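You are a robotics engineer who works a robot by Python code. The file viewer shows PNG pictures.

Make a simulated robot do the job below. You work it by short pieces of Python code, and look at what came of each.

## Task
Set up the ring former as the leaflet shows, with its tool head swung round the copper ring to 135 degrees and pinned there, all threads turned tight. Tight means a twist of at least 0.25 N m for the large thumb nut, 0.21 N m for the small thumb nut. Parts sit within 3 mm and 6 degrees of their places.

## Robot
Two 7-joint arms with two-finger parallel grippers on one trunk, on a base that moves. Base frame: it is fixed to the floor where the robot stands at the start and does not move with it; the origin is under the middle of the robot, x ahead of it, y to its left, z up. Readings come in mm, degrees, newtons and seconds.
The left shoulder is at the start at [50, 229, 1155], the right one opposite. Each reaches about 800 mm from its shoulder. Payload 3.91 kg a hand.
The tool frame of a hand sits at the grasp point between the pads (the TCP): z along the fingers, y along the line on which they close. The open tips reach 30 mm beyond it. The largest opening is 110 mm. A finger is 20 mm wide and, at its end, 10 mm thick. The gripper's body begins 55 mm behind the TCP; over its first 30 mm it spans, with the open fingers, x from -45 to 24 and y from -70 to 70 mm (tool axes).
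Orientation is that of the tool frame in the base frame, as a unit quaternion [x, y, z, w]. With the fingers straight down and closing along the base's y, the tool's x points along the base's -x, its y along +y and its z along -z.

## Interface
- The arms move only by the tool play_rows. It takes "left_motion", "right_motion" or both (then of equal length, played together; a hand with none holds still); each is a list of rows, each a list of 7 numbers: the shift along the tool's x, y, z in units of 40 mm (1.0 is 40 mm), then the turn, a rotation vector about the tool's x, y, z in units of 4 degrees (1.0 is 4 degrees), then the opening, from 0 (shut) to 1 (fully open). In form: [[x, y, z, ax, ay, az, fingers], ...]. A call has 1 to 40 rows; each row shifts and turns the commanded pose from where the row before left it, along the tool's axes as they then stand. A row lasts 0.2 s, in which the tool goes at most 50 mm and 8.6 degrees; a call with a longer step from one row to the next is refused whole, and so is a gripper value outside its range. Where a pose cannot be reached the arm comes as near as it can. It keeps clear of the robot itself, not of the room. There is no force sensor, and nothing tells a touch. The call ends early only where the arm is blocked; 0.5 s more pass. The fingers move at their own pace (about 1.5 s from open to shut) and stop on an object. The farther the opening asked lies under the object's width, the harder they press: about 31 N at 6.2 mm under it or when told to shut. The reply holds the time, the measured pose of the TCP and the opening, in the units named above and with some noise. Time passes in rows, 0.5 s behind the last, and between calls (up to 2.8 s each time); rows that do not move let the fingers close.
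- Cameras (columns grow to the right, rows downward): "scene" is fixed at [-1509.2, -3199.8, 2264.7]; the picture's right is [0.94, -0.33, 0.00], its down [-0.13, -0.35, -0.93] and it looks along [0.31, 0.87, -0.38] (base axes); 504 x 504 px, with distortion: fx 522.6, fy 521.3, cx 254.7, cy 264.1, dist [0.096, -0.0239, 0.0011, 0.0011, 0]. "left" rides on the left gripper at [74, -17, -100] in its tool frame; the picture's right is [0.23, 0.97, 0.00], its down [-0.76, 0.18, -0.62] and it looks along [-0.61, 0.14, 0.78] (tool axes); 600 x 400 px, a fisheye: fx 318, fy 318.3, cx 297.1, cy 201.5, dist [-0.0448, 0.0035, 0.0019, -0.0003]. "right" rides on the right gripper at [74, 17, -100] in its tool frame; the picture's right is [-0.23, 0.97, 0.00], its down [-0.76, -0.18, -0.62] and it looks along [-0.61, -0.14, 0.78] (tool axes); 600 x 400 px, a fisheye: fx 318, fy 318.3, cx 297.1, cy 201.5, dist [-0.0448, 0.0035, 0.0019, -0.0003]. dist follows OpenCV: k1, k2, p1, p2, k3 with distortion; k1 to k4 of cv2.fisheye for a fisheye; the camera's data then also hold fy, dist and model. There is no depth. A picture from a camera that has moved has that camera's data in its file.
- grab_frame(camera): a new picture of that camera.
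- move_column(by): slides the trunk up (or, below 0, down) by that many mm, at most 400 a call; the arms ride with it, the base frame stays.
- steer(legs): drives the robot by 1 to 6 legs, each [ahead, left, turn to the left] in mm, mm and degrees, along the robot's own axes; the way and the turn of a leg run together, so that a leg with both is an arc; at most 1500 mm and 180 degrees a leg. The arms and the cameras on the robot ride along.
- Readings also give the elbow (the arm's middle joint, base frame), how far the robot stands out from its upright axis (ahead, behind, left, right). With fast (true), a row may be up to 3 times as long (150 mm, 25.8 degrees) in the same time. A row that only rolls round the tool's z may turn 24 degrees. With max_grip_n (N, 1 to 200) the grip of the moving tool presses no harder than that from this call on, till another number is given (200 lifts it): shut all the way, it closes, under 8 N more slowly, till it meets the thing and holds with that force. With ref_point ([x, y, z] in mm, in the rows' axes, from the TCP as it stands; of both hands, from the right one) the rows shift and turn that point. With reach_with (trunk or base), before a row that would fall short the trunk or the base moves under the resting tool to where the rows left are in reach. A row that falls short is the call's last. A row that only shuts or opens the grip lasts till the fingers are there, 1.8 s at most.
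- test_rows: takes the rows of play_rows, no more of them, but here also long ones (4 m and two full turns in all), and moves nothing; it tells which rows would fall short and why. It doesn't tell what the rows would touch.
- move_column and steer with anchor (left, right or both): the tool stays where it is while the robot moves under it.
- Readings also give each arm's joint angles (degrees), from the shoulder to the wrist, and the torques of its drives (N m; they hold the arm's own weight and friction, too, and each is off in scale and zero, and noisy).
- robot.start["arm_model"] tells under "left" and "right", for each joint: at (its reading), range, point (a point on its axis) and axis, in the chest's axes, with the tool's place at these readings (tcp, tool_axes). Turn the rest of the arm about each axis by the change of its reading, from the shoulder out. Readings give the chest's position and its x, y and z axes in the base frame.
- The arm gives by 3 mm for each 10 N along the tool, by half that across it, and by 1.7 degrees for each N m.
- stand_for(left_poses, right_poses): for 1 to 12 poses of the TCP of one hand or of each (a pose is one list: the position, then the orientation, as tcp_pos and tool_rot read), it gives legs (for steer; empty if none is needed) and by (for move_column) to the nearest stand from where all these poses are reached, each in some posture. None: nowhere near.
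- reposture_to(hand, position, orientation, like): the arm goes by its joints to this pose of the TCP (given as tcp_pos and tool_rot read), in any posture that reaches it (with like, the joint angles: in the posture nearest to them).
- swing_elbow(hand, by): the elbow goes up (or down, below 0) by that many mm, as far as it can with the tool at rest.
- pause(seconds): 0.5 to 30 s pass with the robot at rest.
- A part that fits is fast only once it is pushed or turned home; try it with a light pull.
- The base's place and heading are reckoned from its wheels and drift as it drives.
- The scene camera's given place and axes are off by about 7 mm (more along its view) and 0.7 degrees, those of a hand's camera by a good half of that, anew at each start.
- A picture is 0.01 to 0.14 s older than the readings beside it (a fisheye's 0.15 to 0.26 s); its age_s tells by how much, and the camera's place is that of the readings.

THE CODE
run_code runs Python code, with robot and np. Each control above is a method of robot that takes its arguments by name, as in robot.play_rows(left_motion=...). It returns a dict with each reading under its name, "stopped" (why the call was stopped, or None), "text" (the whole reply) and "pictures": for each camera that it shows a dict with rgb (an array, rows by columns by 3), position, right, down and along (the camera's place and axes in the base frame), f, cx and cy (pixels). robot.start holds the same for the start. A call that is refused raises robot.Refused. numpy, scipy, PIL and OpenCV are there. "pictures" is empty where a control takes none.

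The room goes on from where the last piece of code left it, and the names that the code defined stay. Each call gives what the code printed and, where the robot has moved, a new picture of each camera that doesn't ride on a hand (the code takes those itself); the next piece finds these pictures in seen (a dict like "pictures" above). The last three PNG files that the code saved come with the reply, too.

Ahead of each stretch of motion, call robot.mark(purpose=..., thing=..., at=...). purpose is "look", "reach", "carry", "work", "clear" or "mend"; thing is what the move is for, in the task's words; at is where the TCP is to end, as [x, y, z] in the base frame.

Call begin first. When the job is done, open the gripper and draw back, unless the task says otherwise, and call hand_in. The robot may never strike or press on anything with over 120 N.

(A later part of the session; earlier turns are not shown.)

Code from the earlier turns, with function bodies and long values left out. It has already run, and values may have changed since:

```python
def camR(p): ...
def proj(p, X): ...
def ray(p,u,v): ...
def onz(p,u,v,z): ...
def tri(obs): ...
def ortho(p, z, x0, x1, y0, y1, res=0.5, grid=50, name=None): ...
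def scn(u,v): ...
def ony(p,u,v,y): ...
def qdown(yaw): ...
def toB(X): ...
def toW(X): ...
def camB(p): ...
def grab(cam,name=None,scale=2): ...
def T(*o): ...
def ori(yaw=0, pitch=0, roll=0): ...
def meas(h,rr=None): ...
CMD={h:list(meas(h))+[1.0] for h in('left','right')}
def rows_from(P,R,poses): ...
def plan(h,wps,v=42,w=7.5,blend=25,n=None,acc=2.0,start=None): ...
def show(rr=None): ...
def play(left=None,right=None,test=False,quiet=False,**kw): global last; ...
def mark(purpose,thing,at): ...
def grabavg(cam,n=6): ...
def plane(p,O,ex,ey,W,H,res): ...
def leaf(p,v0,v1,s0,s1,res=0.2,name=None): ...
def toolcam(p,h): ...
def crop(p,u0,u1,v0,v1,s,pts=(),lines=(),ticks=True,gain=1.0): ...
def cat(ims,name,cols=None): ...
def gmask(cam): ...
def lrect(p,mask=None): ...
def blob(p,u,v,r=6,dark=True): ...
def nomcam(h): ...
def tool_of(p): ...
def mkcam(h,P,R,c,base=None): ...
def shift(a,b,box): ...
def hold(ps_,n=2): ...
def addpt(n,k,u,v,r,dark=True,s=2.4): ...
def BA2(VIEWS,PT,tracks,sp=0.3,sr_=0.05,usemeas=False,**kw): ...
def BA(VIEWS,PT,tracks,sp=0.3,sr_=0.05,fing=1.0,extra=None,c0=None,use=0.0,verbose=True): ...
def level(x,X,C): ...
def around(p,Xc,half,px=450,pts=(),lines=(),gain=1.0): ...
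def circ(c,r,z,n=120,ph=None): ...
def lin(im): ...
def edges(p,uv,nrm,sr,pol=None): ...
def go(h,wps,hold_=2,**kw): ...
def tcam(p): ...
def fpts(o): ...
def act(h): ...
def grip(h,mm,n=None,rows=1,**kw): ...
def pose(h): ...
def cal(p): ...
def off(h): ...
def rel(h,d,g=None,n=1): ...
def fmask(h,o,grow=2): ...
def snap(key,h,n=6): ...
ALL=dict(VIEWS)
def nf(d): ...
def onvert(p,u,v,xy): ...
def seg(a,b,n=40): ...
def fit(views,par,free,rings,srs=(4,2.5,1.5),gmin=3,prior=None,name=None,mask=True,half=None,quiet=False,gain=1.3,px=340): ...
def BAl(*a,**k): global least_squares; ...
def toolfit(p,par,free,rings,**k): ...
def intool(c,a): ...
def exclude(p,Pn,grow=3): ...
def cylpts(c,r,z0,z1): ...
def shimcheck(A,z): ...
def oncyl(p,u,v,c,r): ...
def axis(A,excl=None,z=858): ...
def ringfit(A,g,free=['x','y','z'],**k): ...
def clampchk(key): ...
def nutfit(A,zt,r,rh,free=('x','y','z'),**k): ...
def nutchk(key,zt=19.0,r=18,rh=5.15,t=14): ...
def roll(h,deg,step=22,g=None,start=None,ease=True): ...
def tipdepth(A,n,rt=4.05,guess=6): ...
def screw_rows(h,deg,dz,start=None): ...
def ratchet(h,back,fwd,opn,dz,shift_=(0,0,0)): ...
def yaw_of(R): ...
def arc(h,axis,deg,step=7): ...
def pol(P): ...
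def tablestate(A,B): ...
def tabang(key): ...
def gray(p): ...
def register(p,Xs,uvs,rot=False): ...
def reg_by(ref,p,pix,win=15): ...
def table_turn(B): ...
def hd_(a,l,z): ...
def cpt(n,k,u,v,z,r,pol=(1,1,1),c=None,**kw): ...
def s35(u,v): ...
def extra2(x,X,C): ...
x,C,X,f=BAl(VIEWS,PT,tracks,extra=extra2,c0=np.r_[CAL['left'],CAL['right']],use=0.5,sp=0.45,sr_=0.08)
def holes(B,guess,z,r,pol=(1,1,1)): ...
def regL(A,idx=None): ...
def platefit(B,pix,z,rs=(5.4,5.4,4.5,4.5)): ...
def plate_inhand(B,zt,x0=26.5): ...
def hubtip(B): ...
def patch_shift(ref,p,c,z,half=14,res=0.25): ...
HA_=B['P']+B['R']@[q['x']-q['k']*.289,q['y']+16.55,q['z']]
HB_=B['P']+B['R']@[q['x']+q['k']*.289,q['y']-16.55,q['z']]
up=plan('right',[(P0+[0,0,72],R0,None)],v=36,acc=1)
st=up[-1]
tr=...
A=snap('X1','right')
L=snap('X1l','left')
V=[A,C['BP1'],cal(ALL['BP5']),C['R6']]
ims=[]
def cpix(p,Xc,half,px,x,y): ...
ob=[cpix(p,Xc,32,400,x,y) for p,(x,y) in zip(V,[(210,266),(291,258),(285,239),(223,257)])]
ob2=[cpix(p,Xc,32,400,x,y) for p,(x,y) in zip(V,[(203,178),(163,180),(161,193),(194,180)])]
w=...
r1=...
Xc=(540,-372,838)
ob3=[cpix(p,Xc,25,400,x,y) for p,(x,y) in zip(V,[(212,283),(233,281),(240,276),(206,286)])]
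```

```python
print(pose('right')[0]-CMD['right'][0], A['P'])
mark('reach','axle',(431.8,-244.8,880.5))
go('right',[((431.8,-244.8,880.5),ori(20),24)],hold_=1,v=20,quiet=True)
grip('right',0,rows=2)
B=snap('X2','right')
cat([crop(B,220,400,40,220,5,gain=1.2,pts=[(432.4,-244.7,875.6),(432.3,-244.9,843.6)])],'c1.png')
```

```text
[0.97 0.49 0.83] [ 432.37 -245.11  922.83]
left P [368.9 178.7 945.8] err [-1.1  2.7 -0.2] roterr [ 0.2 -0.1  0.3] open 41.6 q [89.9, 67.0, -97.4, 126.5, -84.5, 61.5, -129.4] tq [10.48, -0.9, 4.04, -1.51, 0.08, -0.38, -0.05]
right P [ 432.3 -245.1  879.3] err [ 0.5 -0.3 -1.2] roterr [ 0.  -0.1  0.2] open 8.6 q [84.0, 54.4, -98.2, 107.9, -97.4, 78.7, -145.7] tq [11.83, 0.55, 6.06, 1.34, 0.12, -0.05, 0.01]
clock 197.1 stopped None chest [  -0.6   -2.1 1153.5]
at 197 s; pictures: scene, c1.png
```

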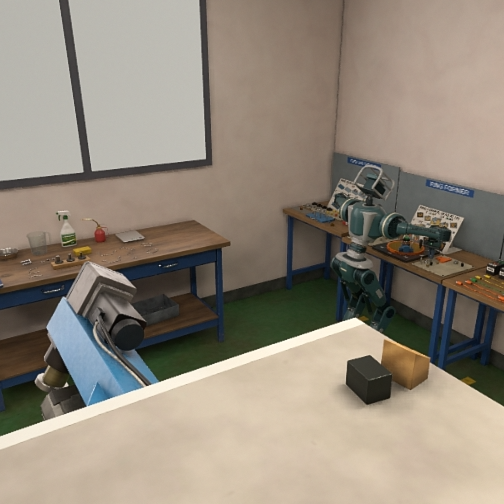

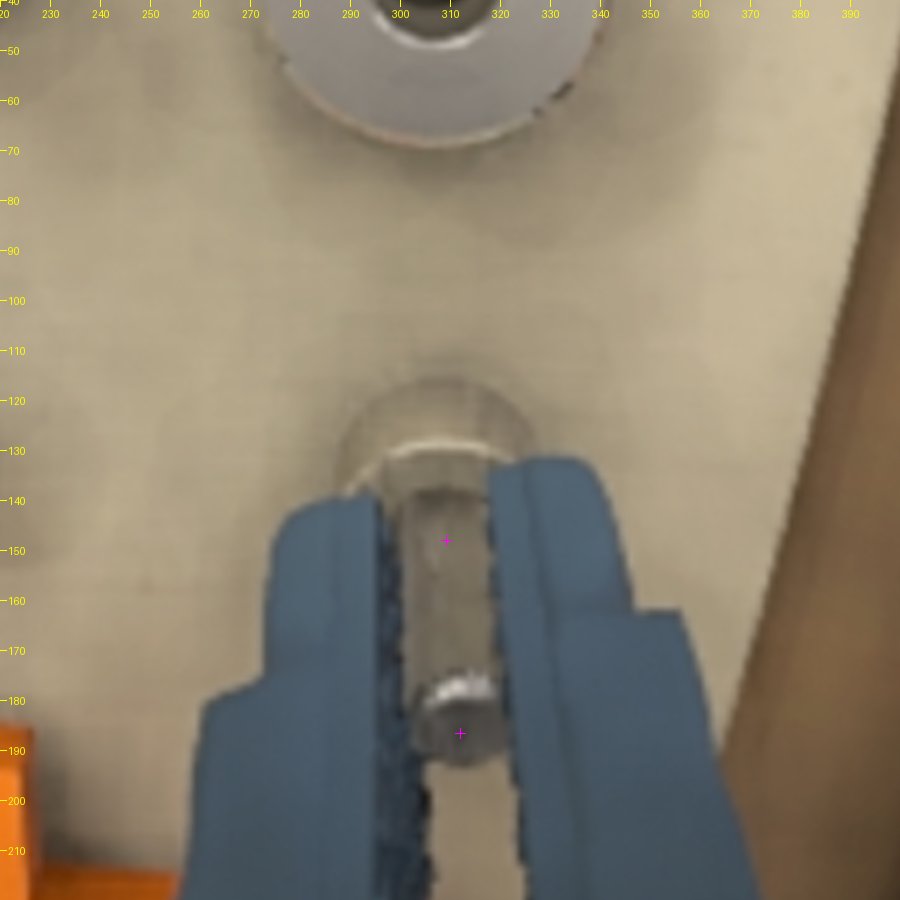

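```python
print(HA_,HB_)
P0=CMD['right'][0].copy()
wp=[(P0+[0,0,45],ori(20),None),((431,-200,980),ori(26),None),((423,-75,980),ori(46),None),((419.8,-37.8,968),ori(50),None),((419.8,-37.8,952.5),ori(50),None)]
ps=hold(plan('right',wp,v=36,blend=18))
t=robot.test_rows(right_motion=rows_from(CMD['right'][0],CMD['right'][1],ps)); print(t['text'])
for p in ps: print(p[0].round(1),round(yaw_of(p[1]),1))
```

```text
[420.65 -38.07 883.66] [396.88 -15.05 883.63]
every row is in reach
[ 431.8 -244.8  888.7] 20.0
[ 431.8 -244.3  913.2] 20.1
[ 431.6 -231.7  941.5] 21.8
[ 431.2 -210.8  966.8] 24.6
[ 430.  -184.2  979.8] 28.5
[ 427.9 -151.5  980. ] 33.8
[ 425.8 -118.7  980. ] 39.0
[423.7 -86.  979.7] 44.2
[421.2 -54.3 973.3] 48.2
[419.8 -37.9 960.6] 50.0
[419.8 -37.8 952.5] 50.0
[419.8 -37.8 952.5] 50.0
[419.8 -37.8 952.5] 50.0
at 197 s; pictures: scene
```

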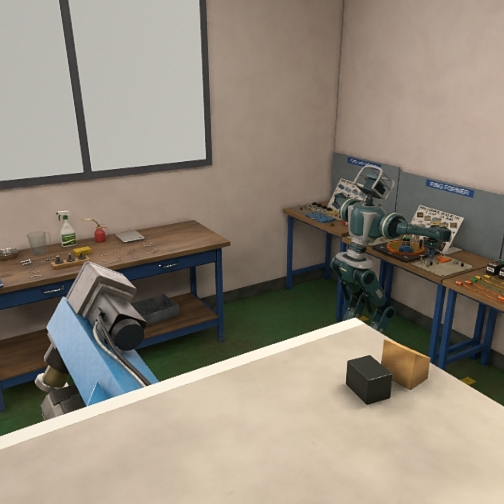

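```python
mark('carry','axle',(420.6,-38.1,923.7))
play(right=ps)
B=snap('X3','right'); L=regL(snap('X3l','left'))
zb=B['P'][2]-51.7
cat([crop(B,230,400,60,230,5,gain=1.2,lines=[circ(HA_,5.4,883.7),circ(HB_,5.4,883.7),circ(B['P'],5,zb)]),crop(L,60,160,60,160,8.5,gain=1.2,lines=[circ(HA_,5.4,883.7),circ(HB_,5.4,883.7),circ(B['P'],5,zb)])],'c1.png')
cat([crop(B,0,600,0,400,2,gain=1.2)],'c2.png'); print(B['P'])
```

```text
left P [369.  178.7 945.8] err [-1.   2.7 -0.2] roterr [ 0.2 -0.1  0.3] open 41.6 q [89.5, 66.9, -97.7, 126.4, -85.0, 61.0, -129.4] tq [11.29, -0.51, 4.1, -0.66, 0.11, -0.25, -0.11]
right P [421.5 -38.5 952.7] err [ 1.7 -0.7  0.2] roterr [-0.1 -0.3  0.1] open 8.6 q [90.5, 21.6, -93.3, 101.0, -90.3, 87.0, -150.8] tq [13.92, 0.3, 6.36, 0.44, 0.09, -0.03, -0.05]
clock 199.8 stopped None chest [  -0.5   -3.8 1158.3]
reg [-0.1  -0.43  0.34  0.18 -0.03  0.16] res 3.76
[421.39 -37.89 952.21]
at 200 s; pictures: scene, c1.png, c2.png
```

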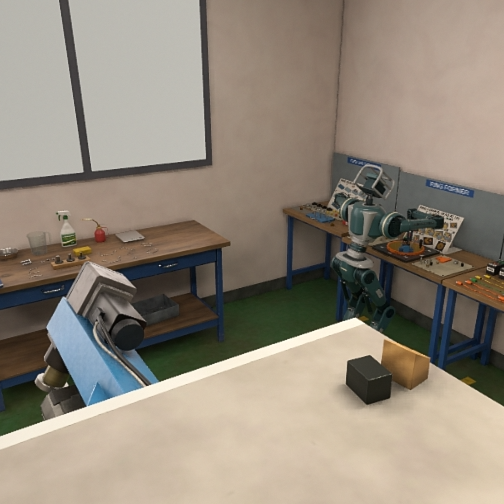

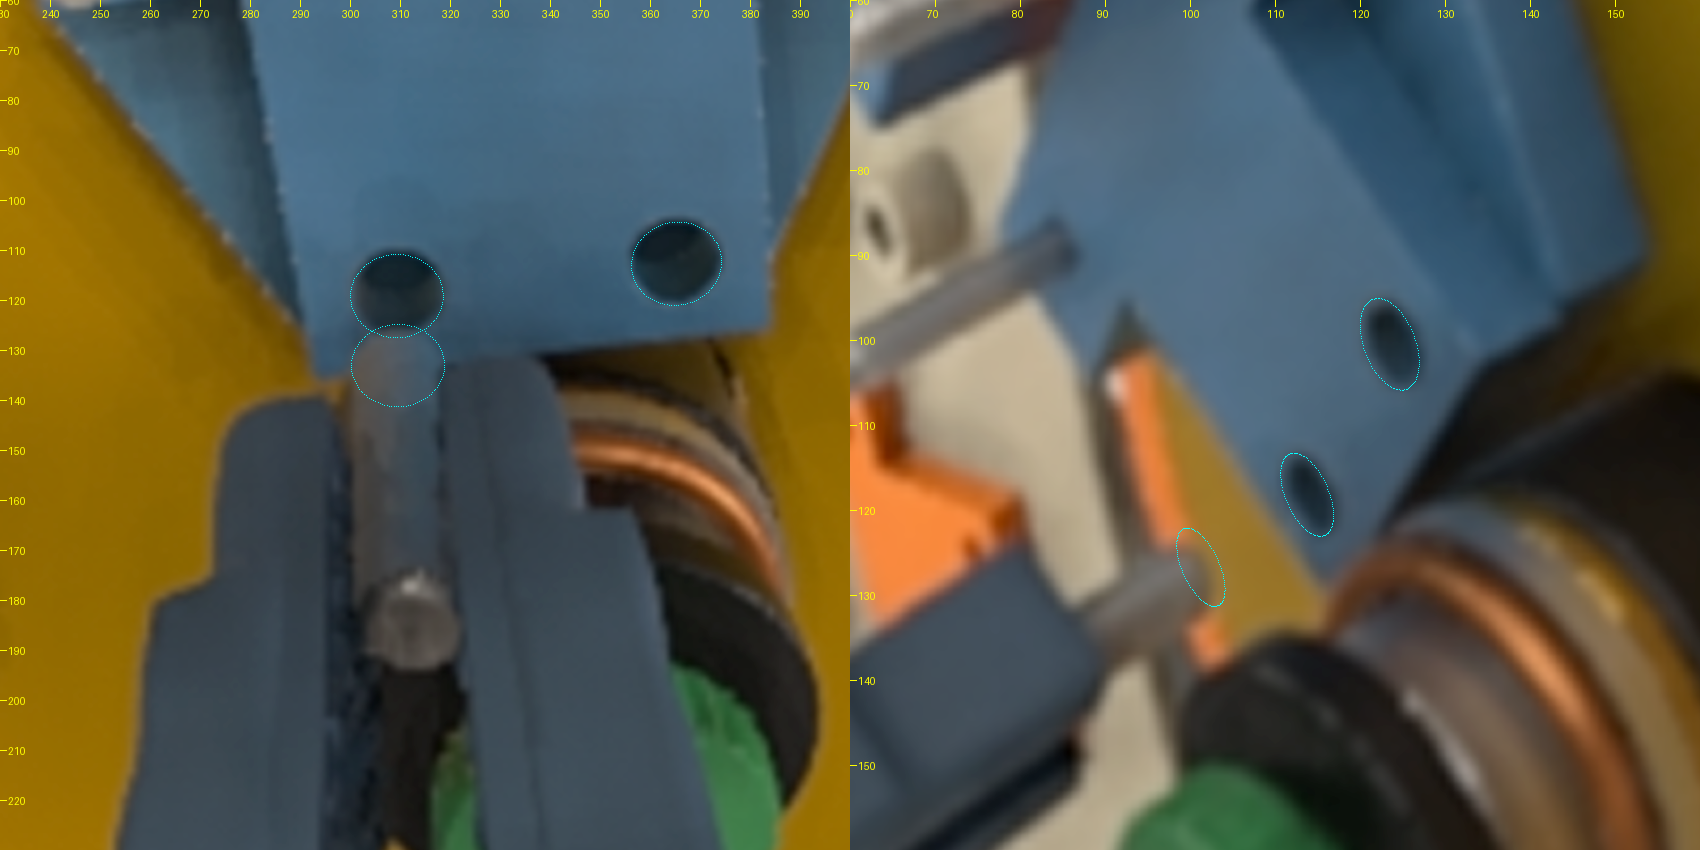

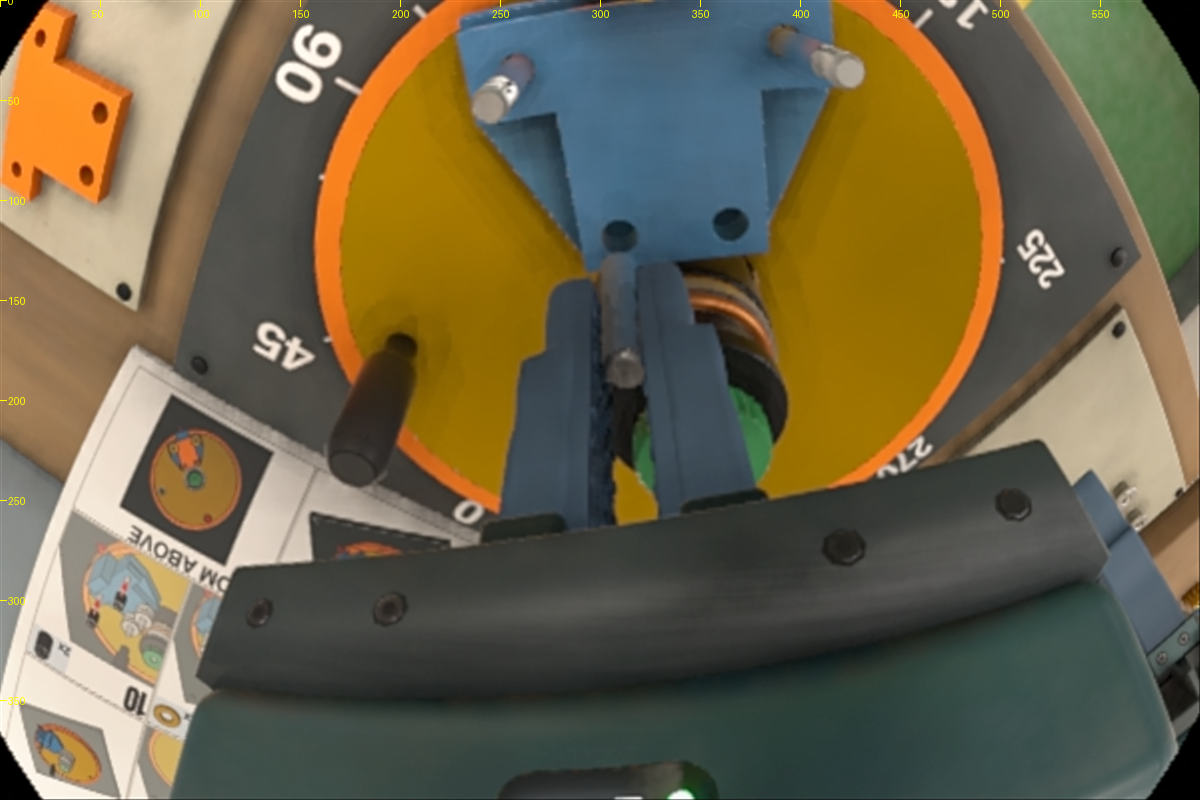

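```python
h=holes(dict(B,mask=np.ones((400,600),np.uint8)),[HA_,HB_],883.7,[5.4,5.4]); print(h)
T=tcam(B)
top=onz(T,312.0,185.3,4.1); print('top in tool',top)
for k in('X2',):
    print(onz(tcam(cal(ALL[k])),312.0,186.5,4.1), cal(ALL[k])['P'])
axb=lambda c,x,y,z: c['P']+c['R']@np.array([x,y,z])
tl=lambda c,x,y,r,z: c['P']+circ((x,y),r,z)@c['R'].T
ls=[tl(B,top[0],top[1],4,4.1),tl(B,top[0],top[1],5,5.1),tl(B,top[0],top[1],5,50.7),tl(B,top[0],top[1],4,51.7),circ(h[0],h[0,3],883.7)]
cat([crop(B,285,335,100,200,9,gain=1.3,lines=ls),crop(B,285,335,100,200,9,gain=1.3),crop(L,80,130,100,145,14,gain=1.2,lines=ls)],'c1.png')
print(axb(B,top[0],top[1],51.7))
```

```text
[[419.99 -38.43 883.7    5.23]
 [396.57 -15.5  883.7    5.29]]
top in tool [ 0.12 -0.15  4.1 ]
[-0.48 -0.27  4.1 ] [ 432.15 -244.56  879.14]
[421.51 -38.39 900.51]
at 200 s; pictures: none, as the robot has not moved
```

```python
cat([crop(B,285,335,100,200,9,gain=1.3,lines=ls),crop(B,285,335,100,200,9,gain=1.3),crop(L,80,130,100,145,14,gain=1.2,lines=ls)],'c3.png'); import os; print(os.getcwd(),os.listdir('.')[-10:])
```

```text
/workdir/runs/start0 ['.mark', 'c2.png', '.shown', 'printed.txt', 'c1.png', 'c3.png', 'left.png', 'pics', 'b.png', 'right.png']
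at 200 s; pictures: none, as the robot has not moved
```

View /workdir/runs/start0/c3.png

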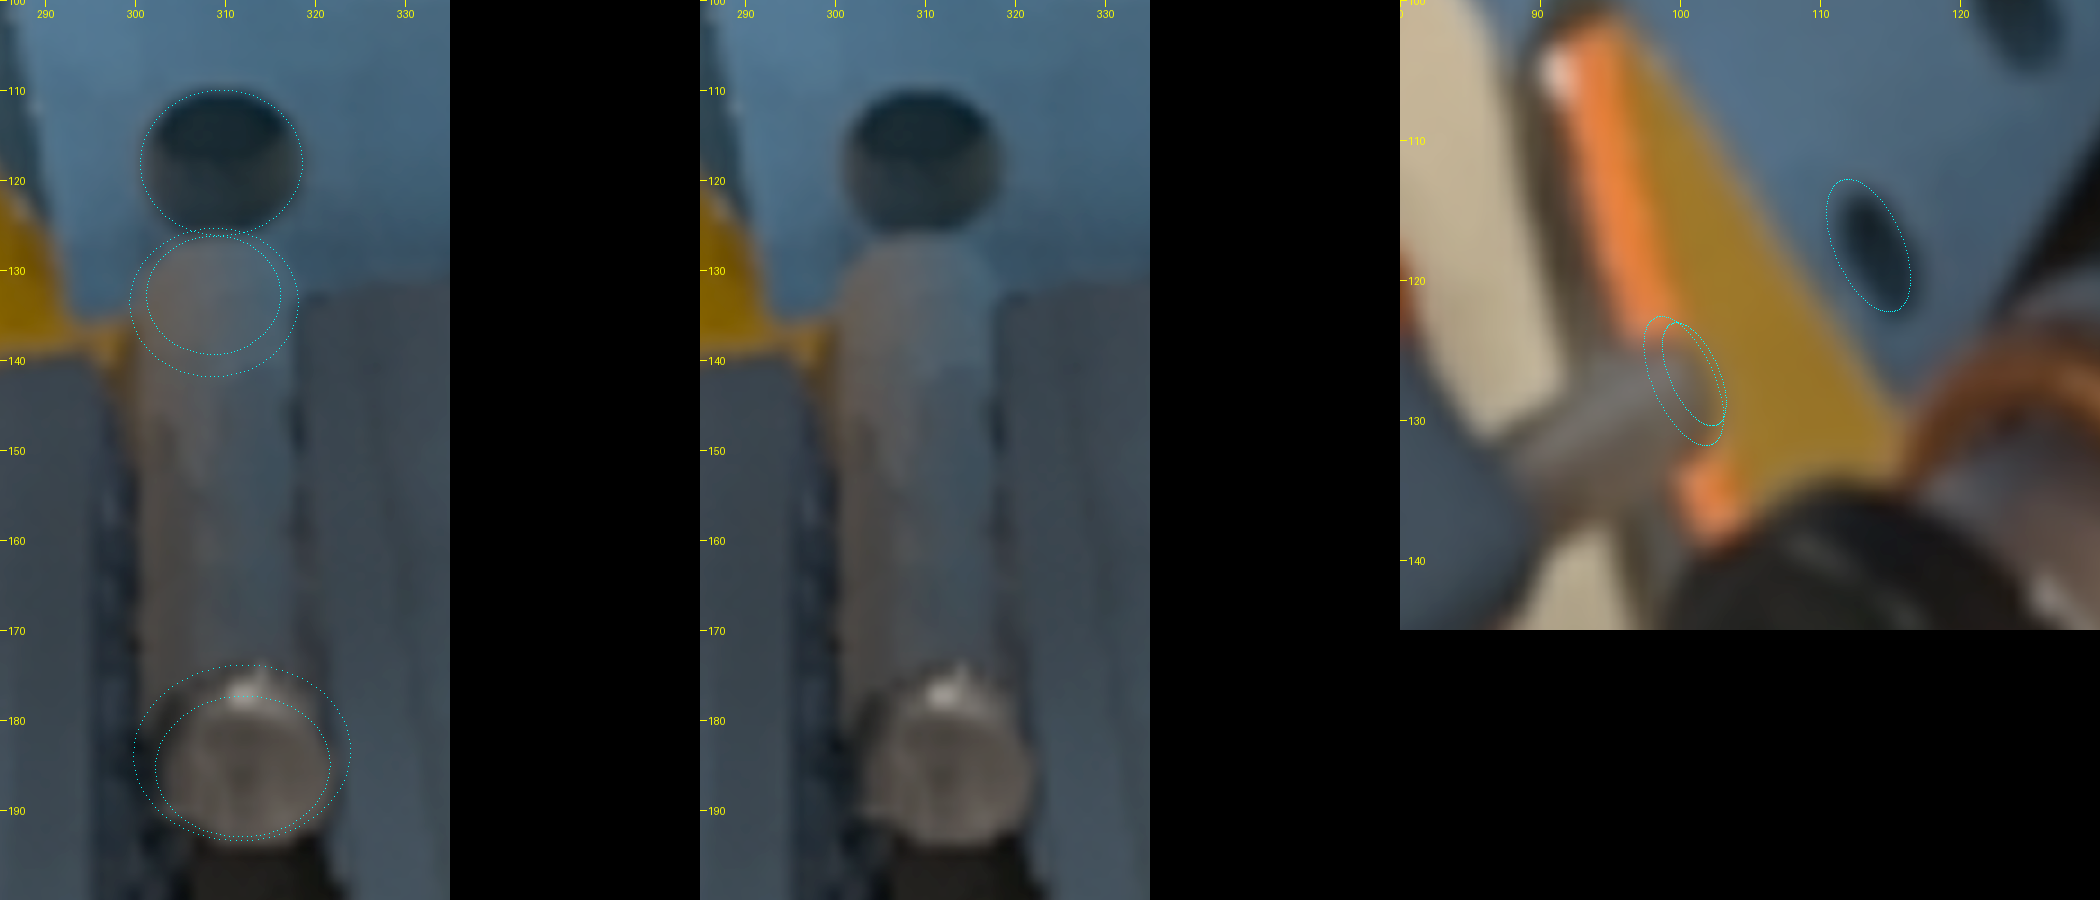

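```python
d=h[0,:3]-axb(B,-0.2,0,50.3); print(d)
P=CMD['right'][0]+[d[0],d[1],0]; P[2]=937.3
go('right',[(P,None,None)],v=10,hold_=2)
B=snap('X4','right'); L=regL(snap('X4l','left'))
Bm=dict(B,mask=np.ones((400,600),np.uint8)); hb=holes(Bm,[h[1]],883.7,[5.3]); ha=h[0,:3]+hb[0,:3]-h[1,:3]; print(hb,ha,'d',ha-axb(B,-0.2,0,50.3))
ls=[tl(B,-0.2,0,4.9,49.3),circ(ha,5.3,883.7),circ(hb[0],5.3,883.7)]
cat([crop(B,285,345,100,160,10,gain=1.3,lines=ls),crop(B,285,345,100,160,10,gain=1.3),crop(L,90,130,95,135,15,gain=1.2,lines=ls)],'c1.png')
```

```text
[ -1.62  -0.39 -18.21]
left P [368.9 178.7 945.7] err [-1.1  2.7 -0.3] roterr [ 0.2 -0.1  0.3] open 41.6 q [89.5, 67.0, -97.7, 126.4, -85.0, 61.0, -129.4] tq [10.79, -1.14, 3.74, -0.19, 0.08, -0.34, -0.11]
right P [418.1 -37.8 938.8] err [-0.1  0.3  1.5] roterr [-0.2 -0.2  0.1] open 8.6 q [89.0, 21.7, -94.4, 101.5, -92.1, 85.6, -150.2] tq [14.13, -0.03, 6.48, 0.55, 0.09, -0.04, -0.06]
clock 201.1 stopped None chest [  -0.5   -3.9 1158.3]
reg [ 0.17  0.09 -0.45  0.04 -0.19  0.06] res 4.49
[[397.09 -13.56 883.7    5.34]] [420.51 -36.49 883.7 ] d [ 1.96  0.78 -3.95]
at 201 s; pictures: scene, c1.png
```

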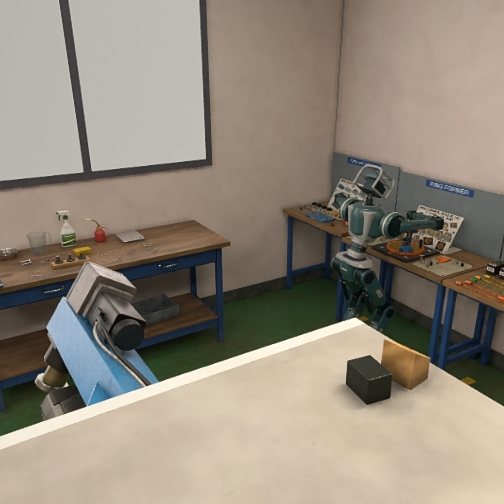

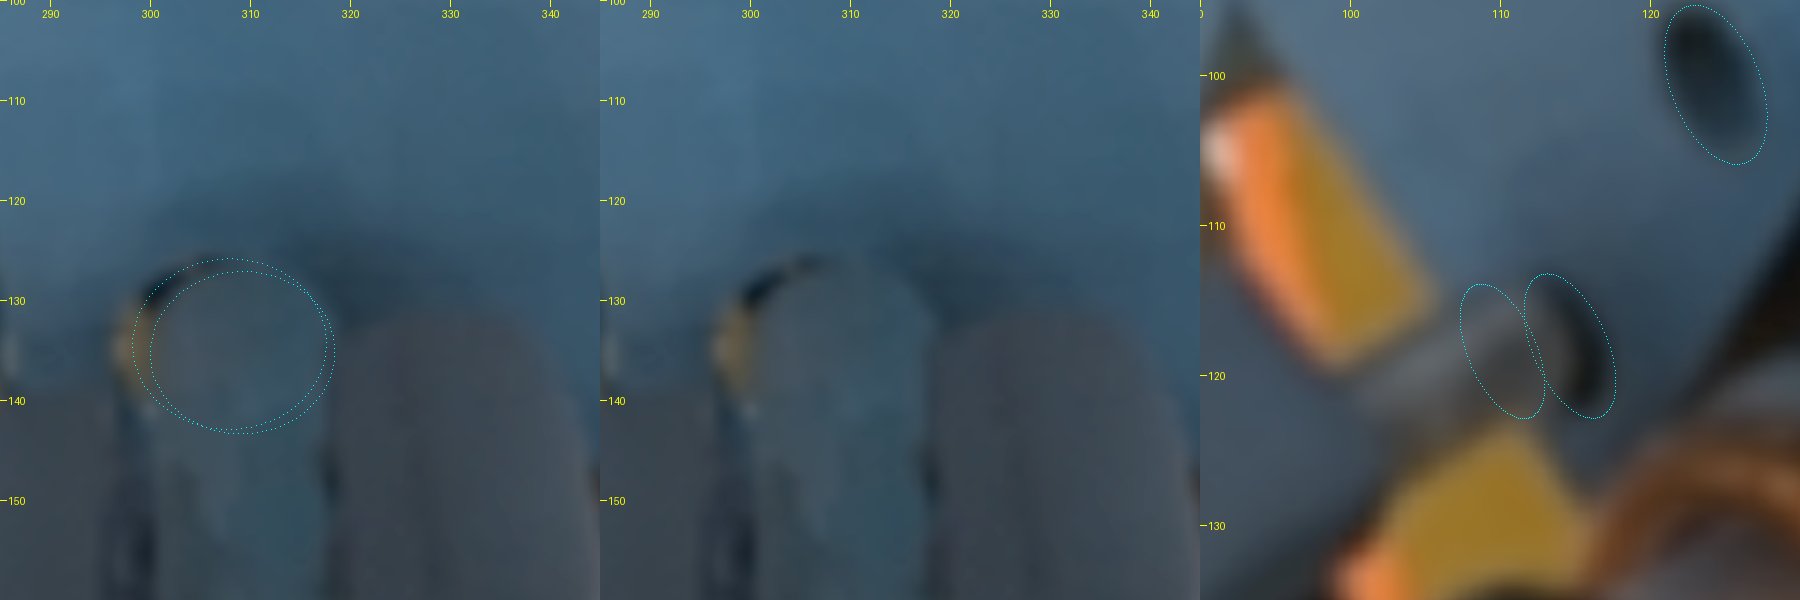

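```python
B3=cal(ALL['X3'])
cat([crop(B3,200,460,0,160,3.6,gain=1.3),crop(B,200,460,0,160,3.6,gain=1.3)],'c1.png',2)
```

```text
at 201 s; pictures: c1.png
```

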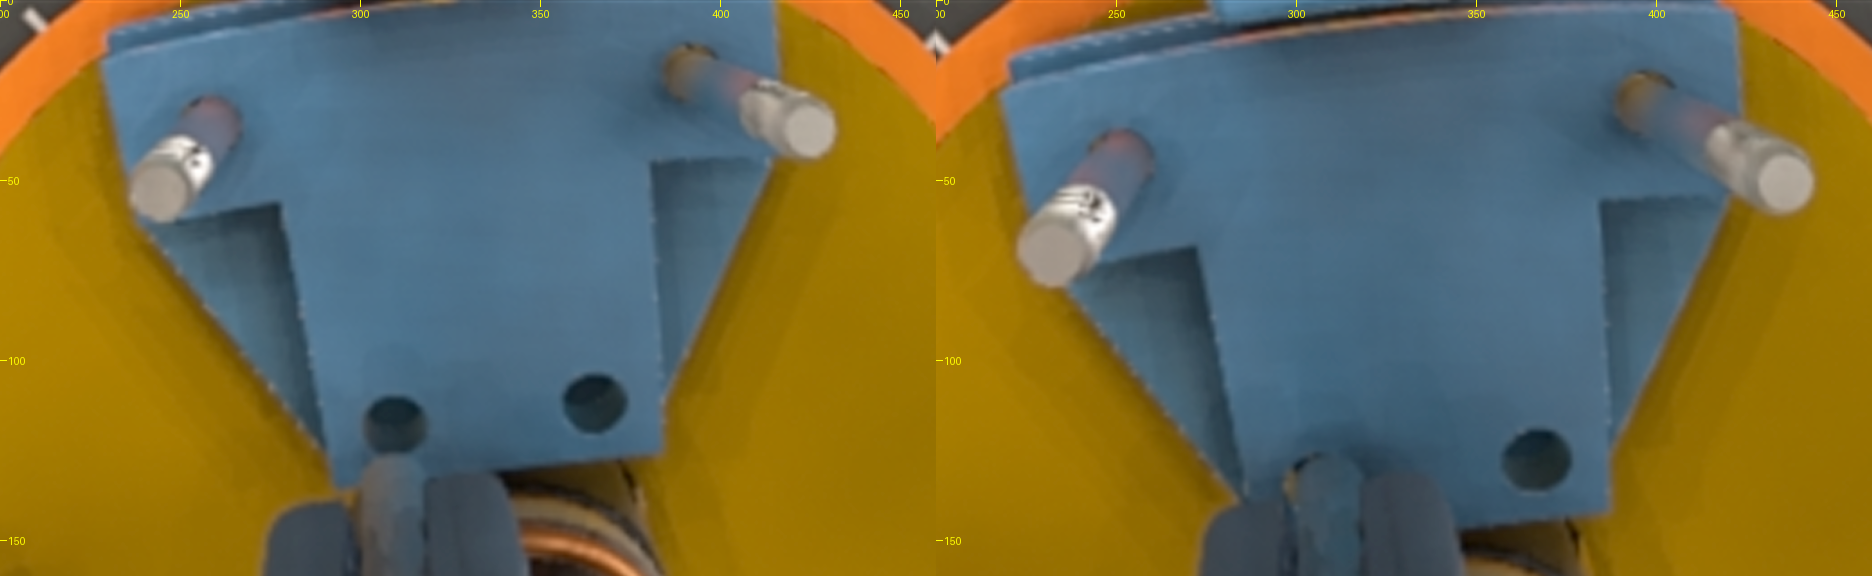

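```python
def reg_pl(ref,p,Xs,half=9,it=2,minc=0.75,verbose=False):
    for k in range(it):
        uv=[];XX=[]
        for Xk in Xs:
            hf=Xk[3] if len(Xk)>3 else half; Xk=np.array(Xk[:3],float)
            s=patch_shift(ref,p,Xk,Xk[2],half=hf)
            if verbose and k==it-1: print(Xk.round(1),s.round(2))
            if s[2]>minc: XX.append(Xk); uv.append(proj(p,Xk+[s[0],s[1],0]))
        p=register(p,np.array(XX),np.array(uv))
    return p
LM3=[onz(B3,277.5,56.5,883.7),onz(B3,380.5,44.5,883.7),onz(B3,384,126,883.7),h[1,:3],onz(B3,228,17,883.7),onz(B3,244.5,53.5,932),onz(B3,424.5,36,932)]
print(np.round(LM3,1))
B4=reg_pl(B3,B,LM3,verbose=True); print(B4['P'],B['P'])
print('d',h[0,:3]-axb(B4,-0.2,0,50.3))
ls=[tl(B4,-0.2,0,4.9,49.3),circ(h[0],5.3,883.7)]
cat([crop(B4,285,345,100,160,10,gain=1.5,lines=ls),crop(L,90,130,95,135,15,gain=1.2,lines=ls)],'c1.png')
```

```text
[[ 400.6  -75.1  883.7]
 [ 360.2  -36.3  883.7]
 [ 395.9   -0.3  883.7]
 [ 396.6  -15.5  883.7]
 [ 396.6 -110.1  883.7]
 [ 396.1  -90.2  932. ]
 [ 345.3  -40.4  932. ]]
reg [-0.01 -0.92 -1.66 -0.05  0.    0.03] res 0.17
[400.6 -75.1 883.7] [0.01 0.23 0.99]
[360.2 -36.3 883.7] [0.13 0.09 0.99]
[395.9  -0.3 883.7] [-0.02 -0.12  0.95]
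[396.6 -15.5 883.7] [0.03 0.1  0.98]
[ 396.6 -110.1  883.7] [-0.13  0.    0.99]
[396.1 -90.2 932. ] [ 0.07 -0.14  0.95]
[345.3 -40.4 932. ] [-0.03 -0.    0.98]
reg [-0.    0.07 -0.01 -0.03 -0.    0.01] res 0.17
[418.26 -38.07 936.28] [418.27 -37.22 937.95]
d [ 1.45 -0.3  -2.28]
at 201 s; pictures: c1.png
```

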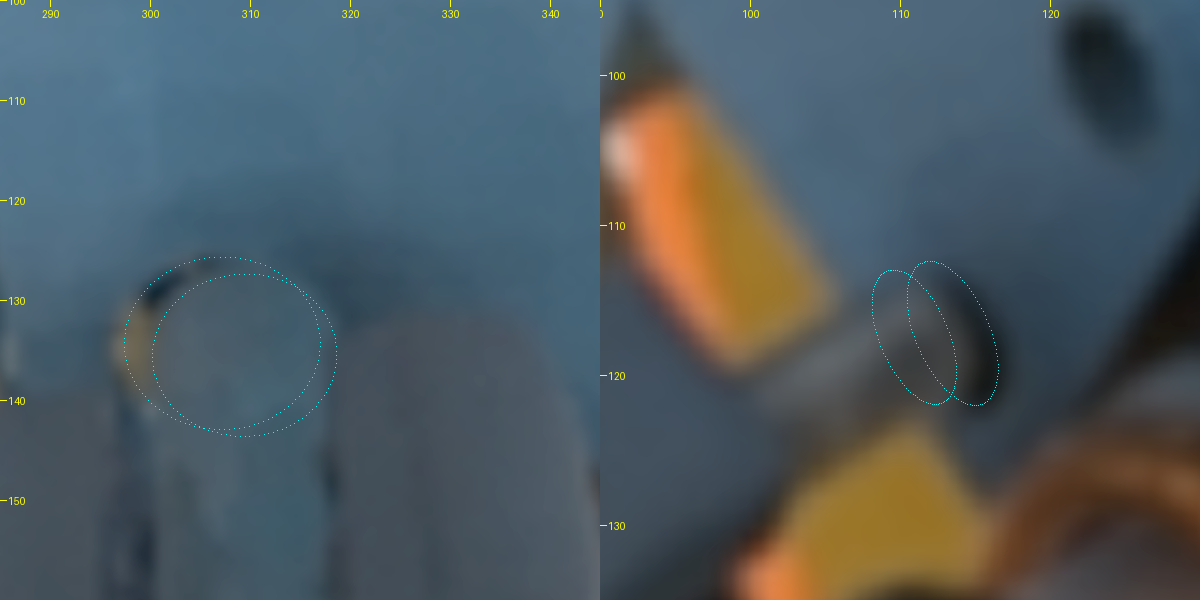

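```python
P,R,g=CMD['right']; P=P+[1.6,-0.5,0]
ps=[(P,R,g),(P+[0,0,-1.5],R,g),(P+[0,0,-4],R,g),(P+[0,0,-6.5],R,g)]
play(right=hold(ps,1))
B=reg_pl(B3,snap('X5','right'),LM3); print(B['P'],'d',h[0,:3]-axb(B,-0.2,0,50.3)); L=snap('X5l','left')
cat([crop(B,260,400,90,210,5,gain=1.5),crop(L,80,140,90,140,12,gain=1.2)],'c1.png')
```

```text
left P [369.  178.8 945.7] err [-1.   2.8 -0.3] roterr [ 0.2 -0.1  0.3] open 41.6 q [89.5, 67.0, -97.7, 126.4, -85.0, 61.0, -129.4] tq [10.96, -1.02, 4.27, -0.51, 0.1, -0.37, -0.06]
right P [420.5 -39.2 931. ] err [ 0.8 -0.5  0.2] roterr [-0.1 -0.1  0.1] open 8.6 q [88.4, 21.7, -94.8, 101.0, -92.7, 85.0, -150.6] tq [13.45, 0.55, 6.05, 0.89, -0.03, 0.24, -0.04]
clock 202.3 stopped None chest [  -0.5   -3.8 1158.3]
reg [-0.32 -0.66  0.59 -0.   -0.06  0.06] res 0.22
reg [-0.09 -0.03  0.    0.   -0.05  0.04] res 0.19
[420.03 -38.7  931.55] d [-0.24  0.3   2.45]
at 202 s; pictures: scene, c1.png
```

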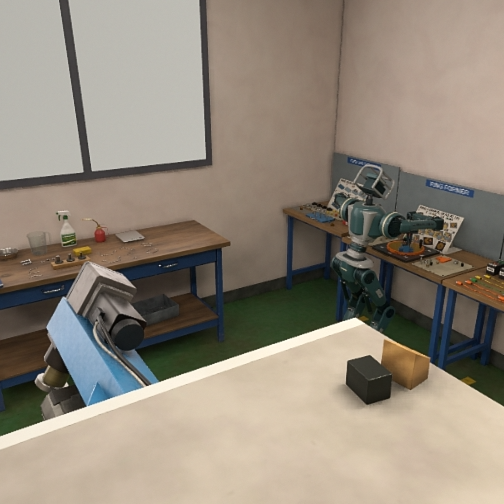

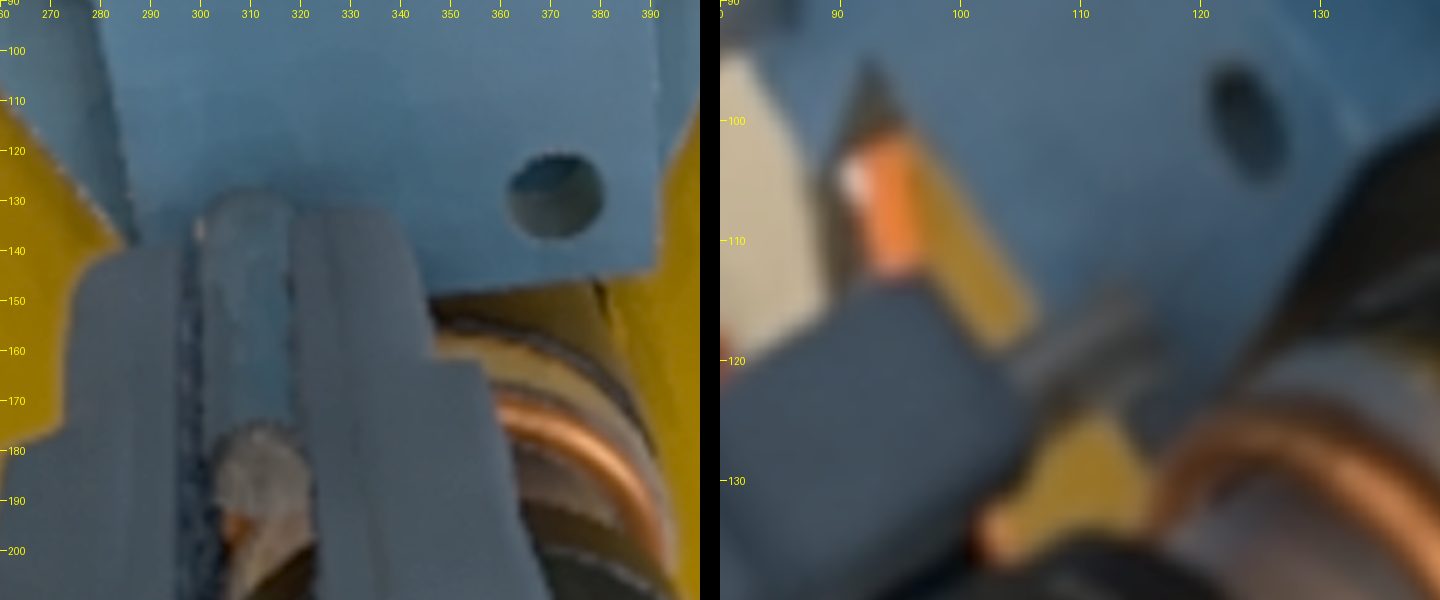

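```python
P,R,g=CMD['right']
ps=[(np.array([P[0],P[1],z]),R,g) for z in (927.5,924,921.5,920.3)]
play(right=hold(ps,1))
B=reg_pl(B3,snap('X6','right'),LM3); print(B['P'],'d',h[0,:3]-axb(B,-0.2,0,50.3)); L=snap('X6l','left')
cat([crop(B,260,400,90,210,5,gain=1.5),crop(L,80,140,90,140,12,gain=1.2)],'c1.png')
```

```text
left P [368.7 178.8 945.8] err [-1.3  2.8 -0.2] roterr [ 0.2 -0.1  0.3] open 41.6 q [89.5, 67.0, -97.7, 126.4, -85.0, 61.0, -129.4] tq [9.81, -1.15, 4.33, -1.35, 0.08, -0.29, -0.06]
right P [420.2 -39.4 922.4] err [ 0.4 -0.7  2.1] roterr [-0.1 -0.4  0.2] open 8.6 q [87.7, 21.7, -95.3, 101.0, -93.7, 84.3, -150.5] tq [11.11, 0.08, 4.26, 0.76, 0.11, 0.13, -0.05]
clock 203.3 stopped None chest [  -0.9   -3.8 1158.5]
reg [-0.18 -0.2  -0.04 -0.01 -0.01  0.26] res 0.71
reg [ 0.01  0.02 -0.   -0.01 -0.01  0.03] res 0.78
[419.96 -38.71 922.72] d [-0.36  0.22 11.28]
at 203 s; pictures: scene, c1.png
```

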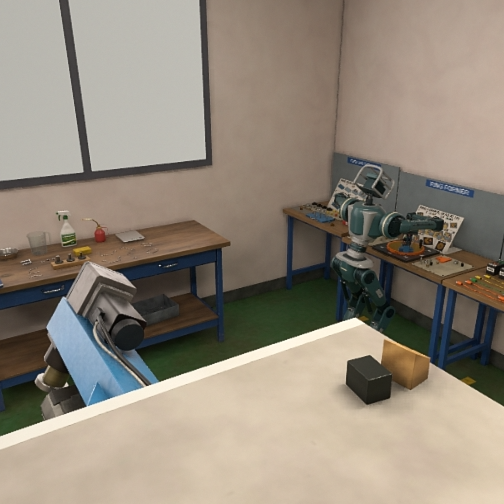

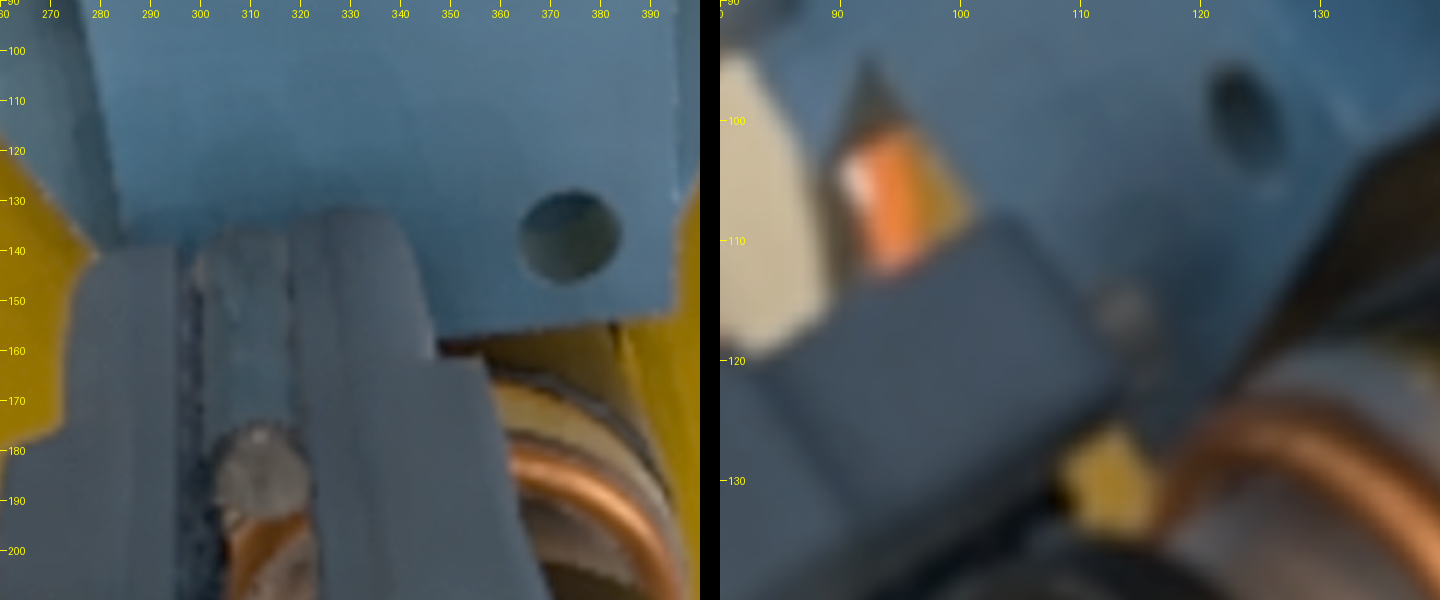

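```python
P,R,g=CMD['right']
mark('clear','axle',(P[0],P[1],975))
a=[(P+[0,0,1.5],R,22/110)]*2
a+=plan('right',[(np.array([P[0],P[1],972]),R,22)],start=a[-1],v=30,acc=1)
b=plan('right',[((400,-95,982),ori(38),26),((340,-225,975),ori(12),30),((332,-245.3,945),ori(10),32),((332,-245.3,920),ori(10),32)],start=a[-1],v=42,acc=1.5)
t=robot.test_rows(right_motion=rows_from(CMD['right'][0],CMD['right'][1],a+b)); print(t['text'])
if 'every row' in t['text']:
    play(right=a,quiet=True)
    mark('reach','axle',(332,-245.3,880.5))
    play(right=hold(b))
    A=snap('Y1','right'); L=snap('Y1l','left')
    cat([crop(A,0,600,0,400,2,gain=1.2,pts=[(332.4,-245.2,875.6),(332.4,-245.2,843.6)]),crop(L,50,170,50,170,6.6,gain=1.2)],'c1.png',1)
    cat([around(A,(332.4,-245.2,860),25,600,pts=[(332.4,-245.2,875.6),(332.4,-245.2,843.6)])],'c2.png')
```

```text
every row is in reach
left P [368.9 178.7 946. ] err [-1.1  2.7 -0. ] roterr [ 0.3 -0.1  0.3] open 41.6 q [90.2, 67.1, -97.2, 126.6, -84.2, 61.8, -129.3] tq [10.35, -1.08, 4.15, -1.16, -0.05, -0.3, -0.07]
right P [ 331.1 -245.9  919.2] err [-0.9 -0.6 -0.8] roterr [ 0.1 -0.2 -0.1] open 31.5 q [89.9, 66.8, -99.7, 132.3, -96.7, 82.6, -124.2] tq [8.66, -0.57, 5.26, 1.1, 0.1, 0.06, -0.05]
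clock 207.1 stopped None chest [  -0.7   -3.  1152.9]
at 207 s; pictures: scene, c1.png, c2.png
```

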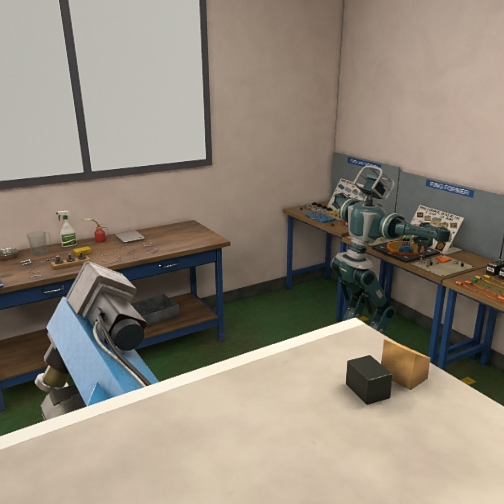

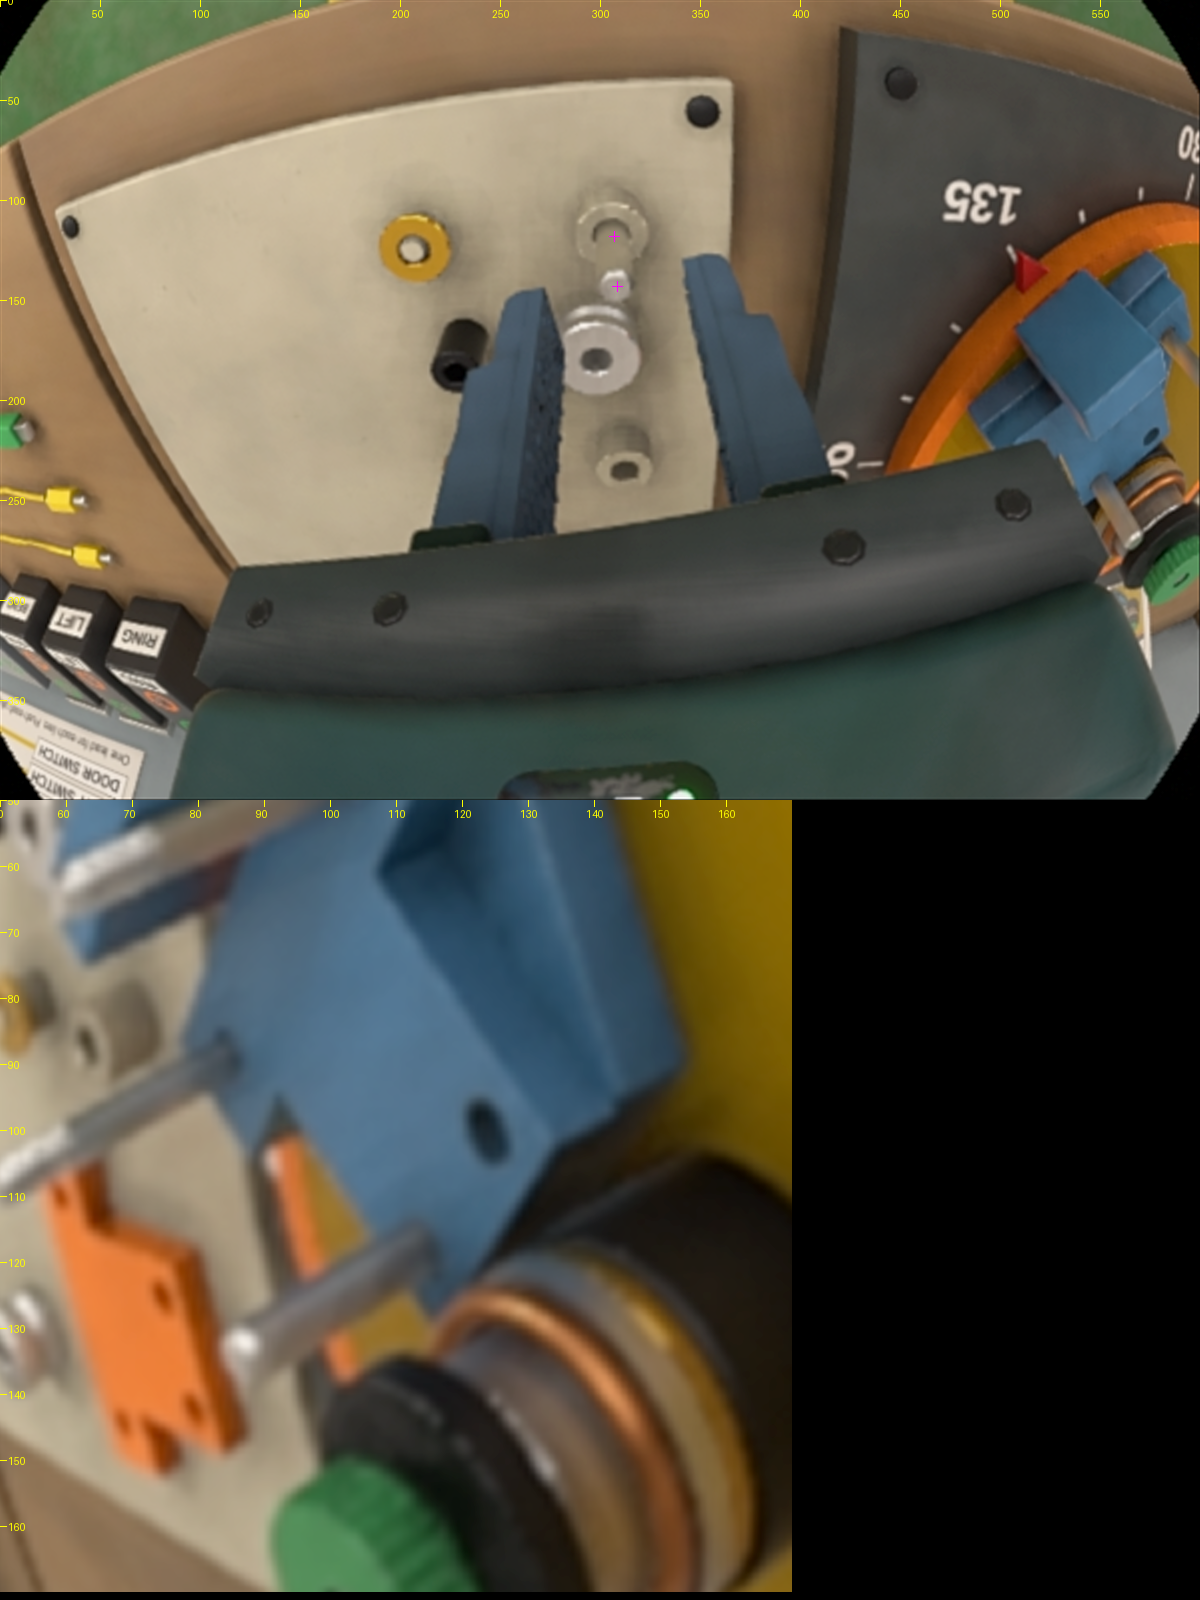

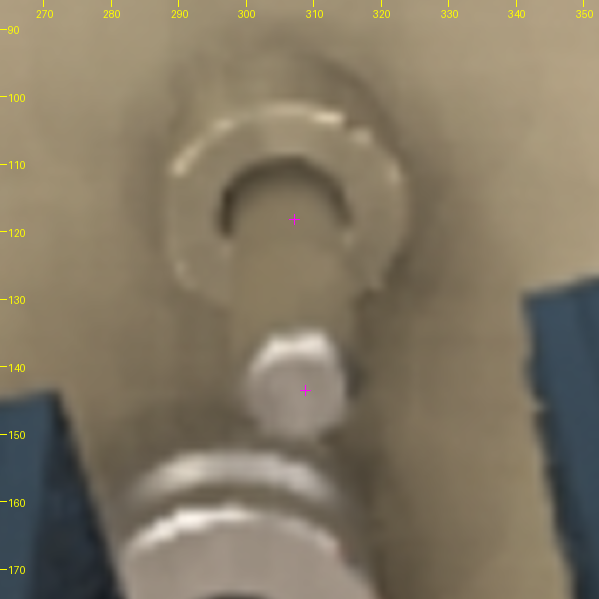

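```python
t2=onz(A,307.6,144.3,875.6); print(t2,A['P'])
P=CMD['right'][0]+np.r_[(t2-A['P'])[:2]*0.7,0]; P[2]=880.3; print(P)
go('right',[(P,None,24)],hold_=1,v=20,quiet=True)
grip('right',0,rows=2)
B=snap('Y2','right'); print(B['P'])
cat([crop(B,260,360,110,210,7,gain=1.2)],'c1.png')
```

```text
[ 332.87 -245.85  875.6 ] [ 330.57 -244.8   918.8 ]
[ 333.61 -246.03  880.3 ]
left P [369.  178.7 945.8] err [-1.   2.7 -0.2] roterr [ 0.2 -0.1  0.3] open 41.6 q [90.2, 67.1, -97.2, 126.6, -84.2, 61.7, -129.3] tq [10.78, -0.91, 3.99, -0.46, 0.05, -0.32, -0.08]
right P [ 333.  -245.3  880.1] err [-0.6  0.7 -0.2] roterr [-0.  -0.1  0.1] open 8.6 q [84.8, 65.3, -102.3, 129.8, -102.8, 78.4, -124.1] tq [8.8, -0.15, 5.29, 1.74, 0.04, -0.05, -0.03]
clock 209.4 stopped None chest [  -0.6   -3.  1152.9]
[ 333.31 -245.33  879.72]
at 209 s; pictures: scene, c1.png
```

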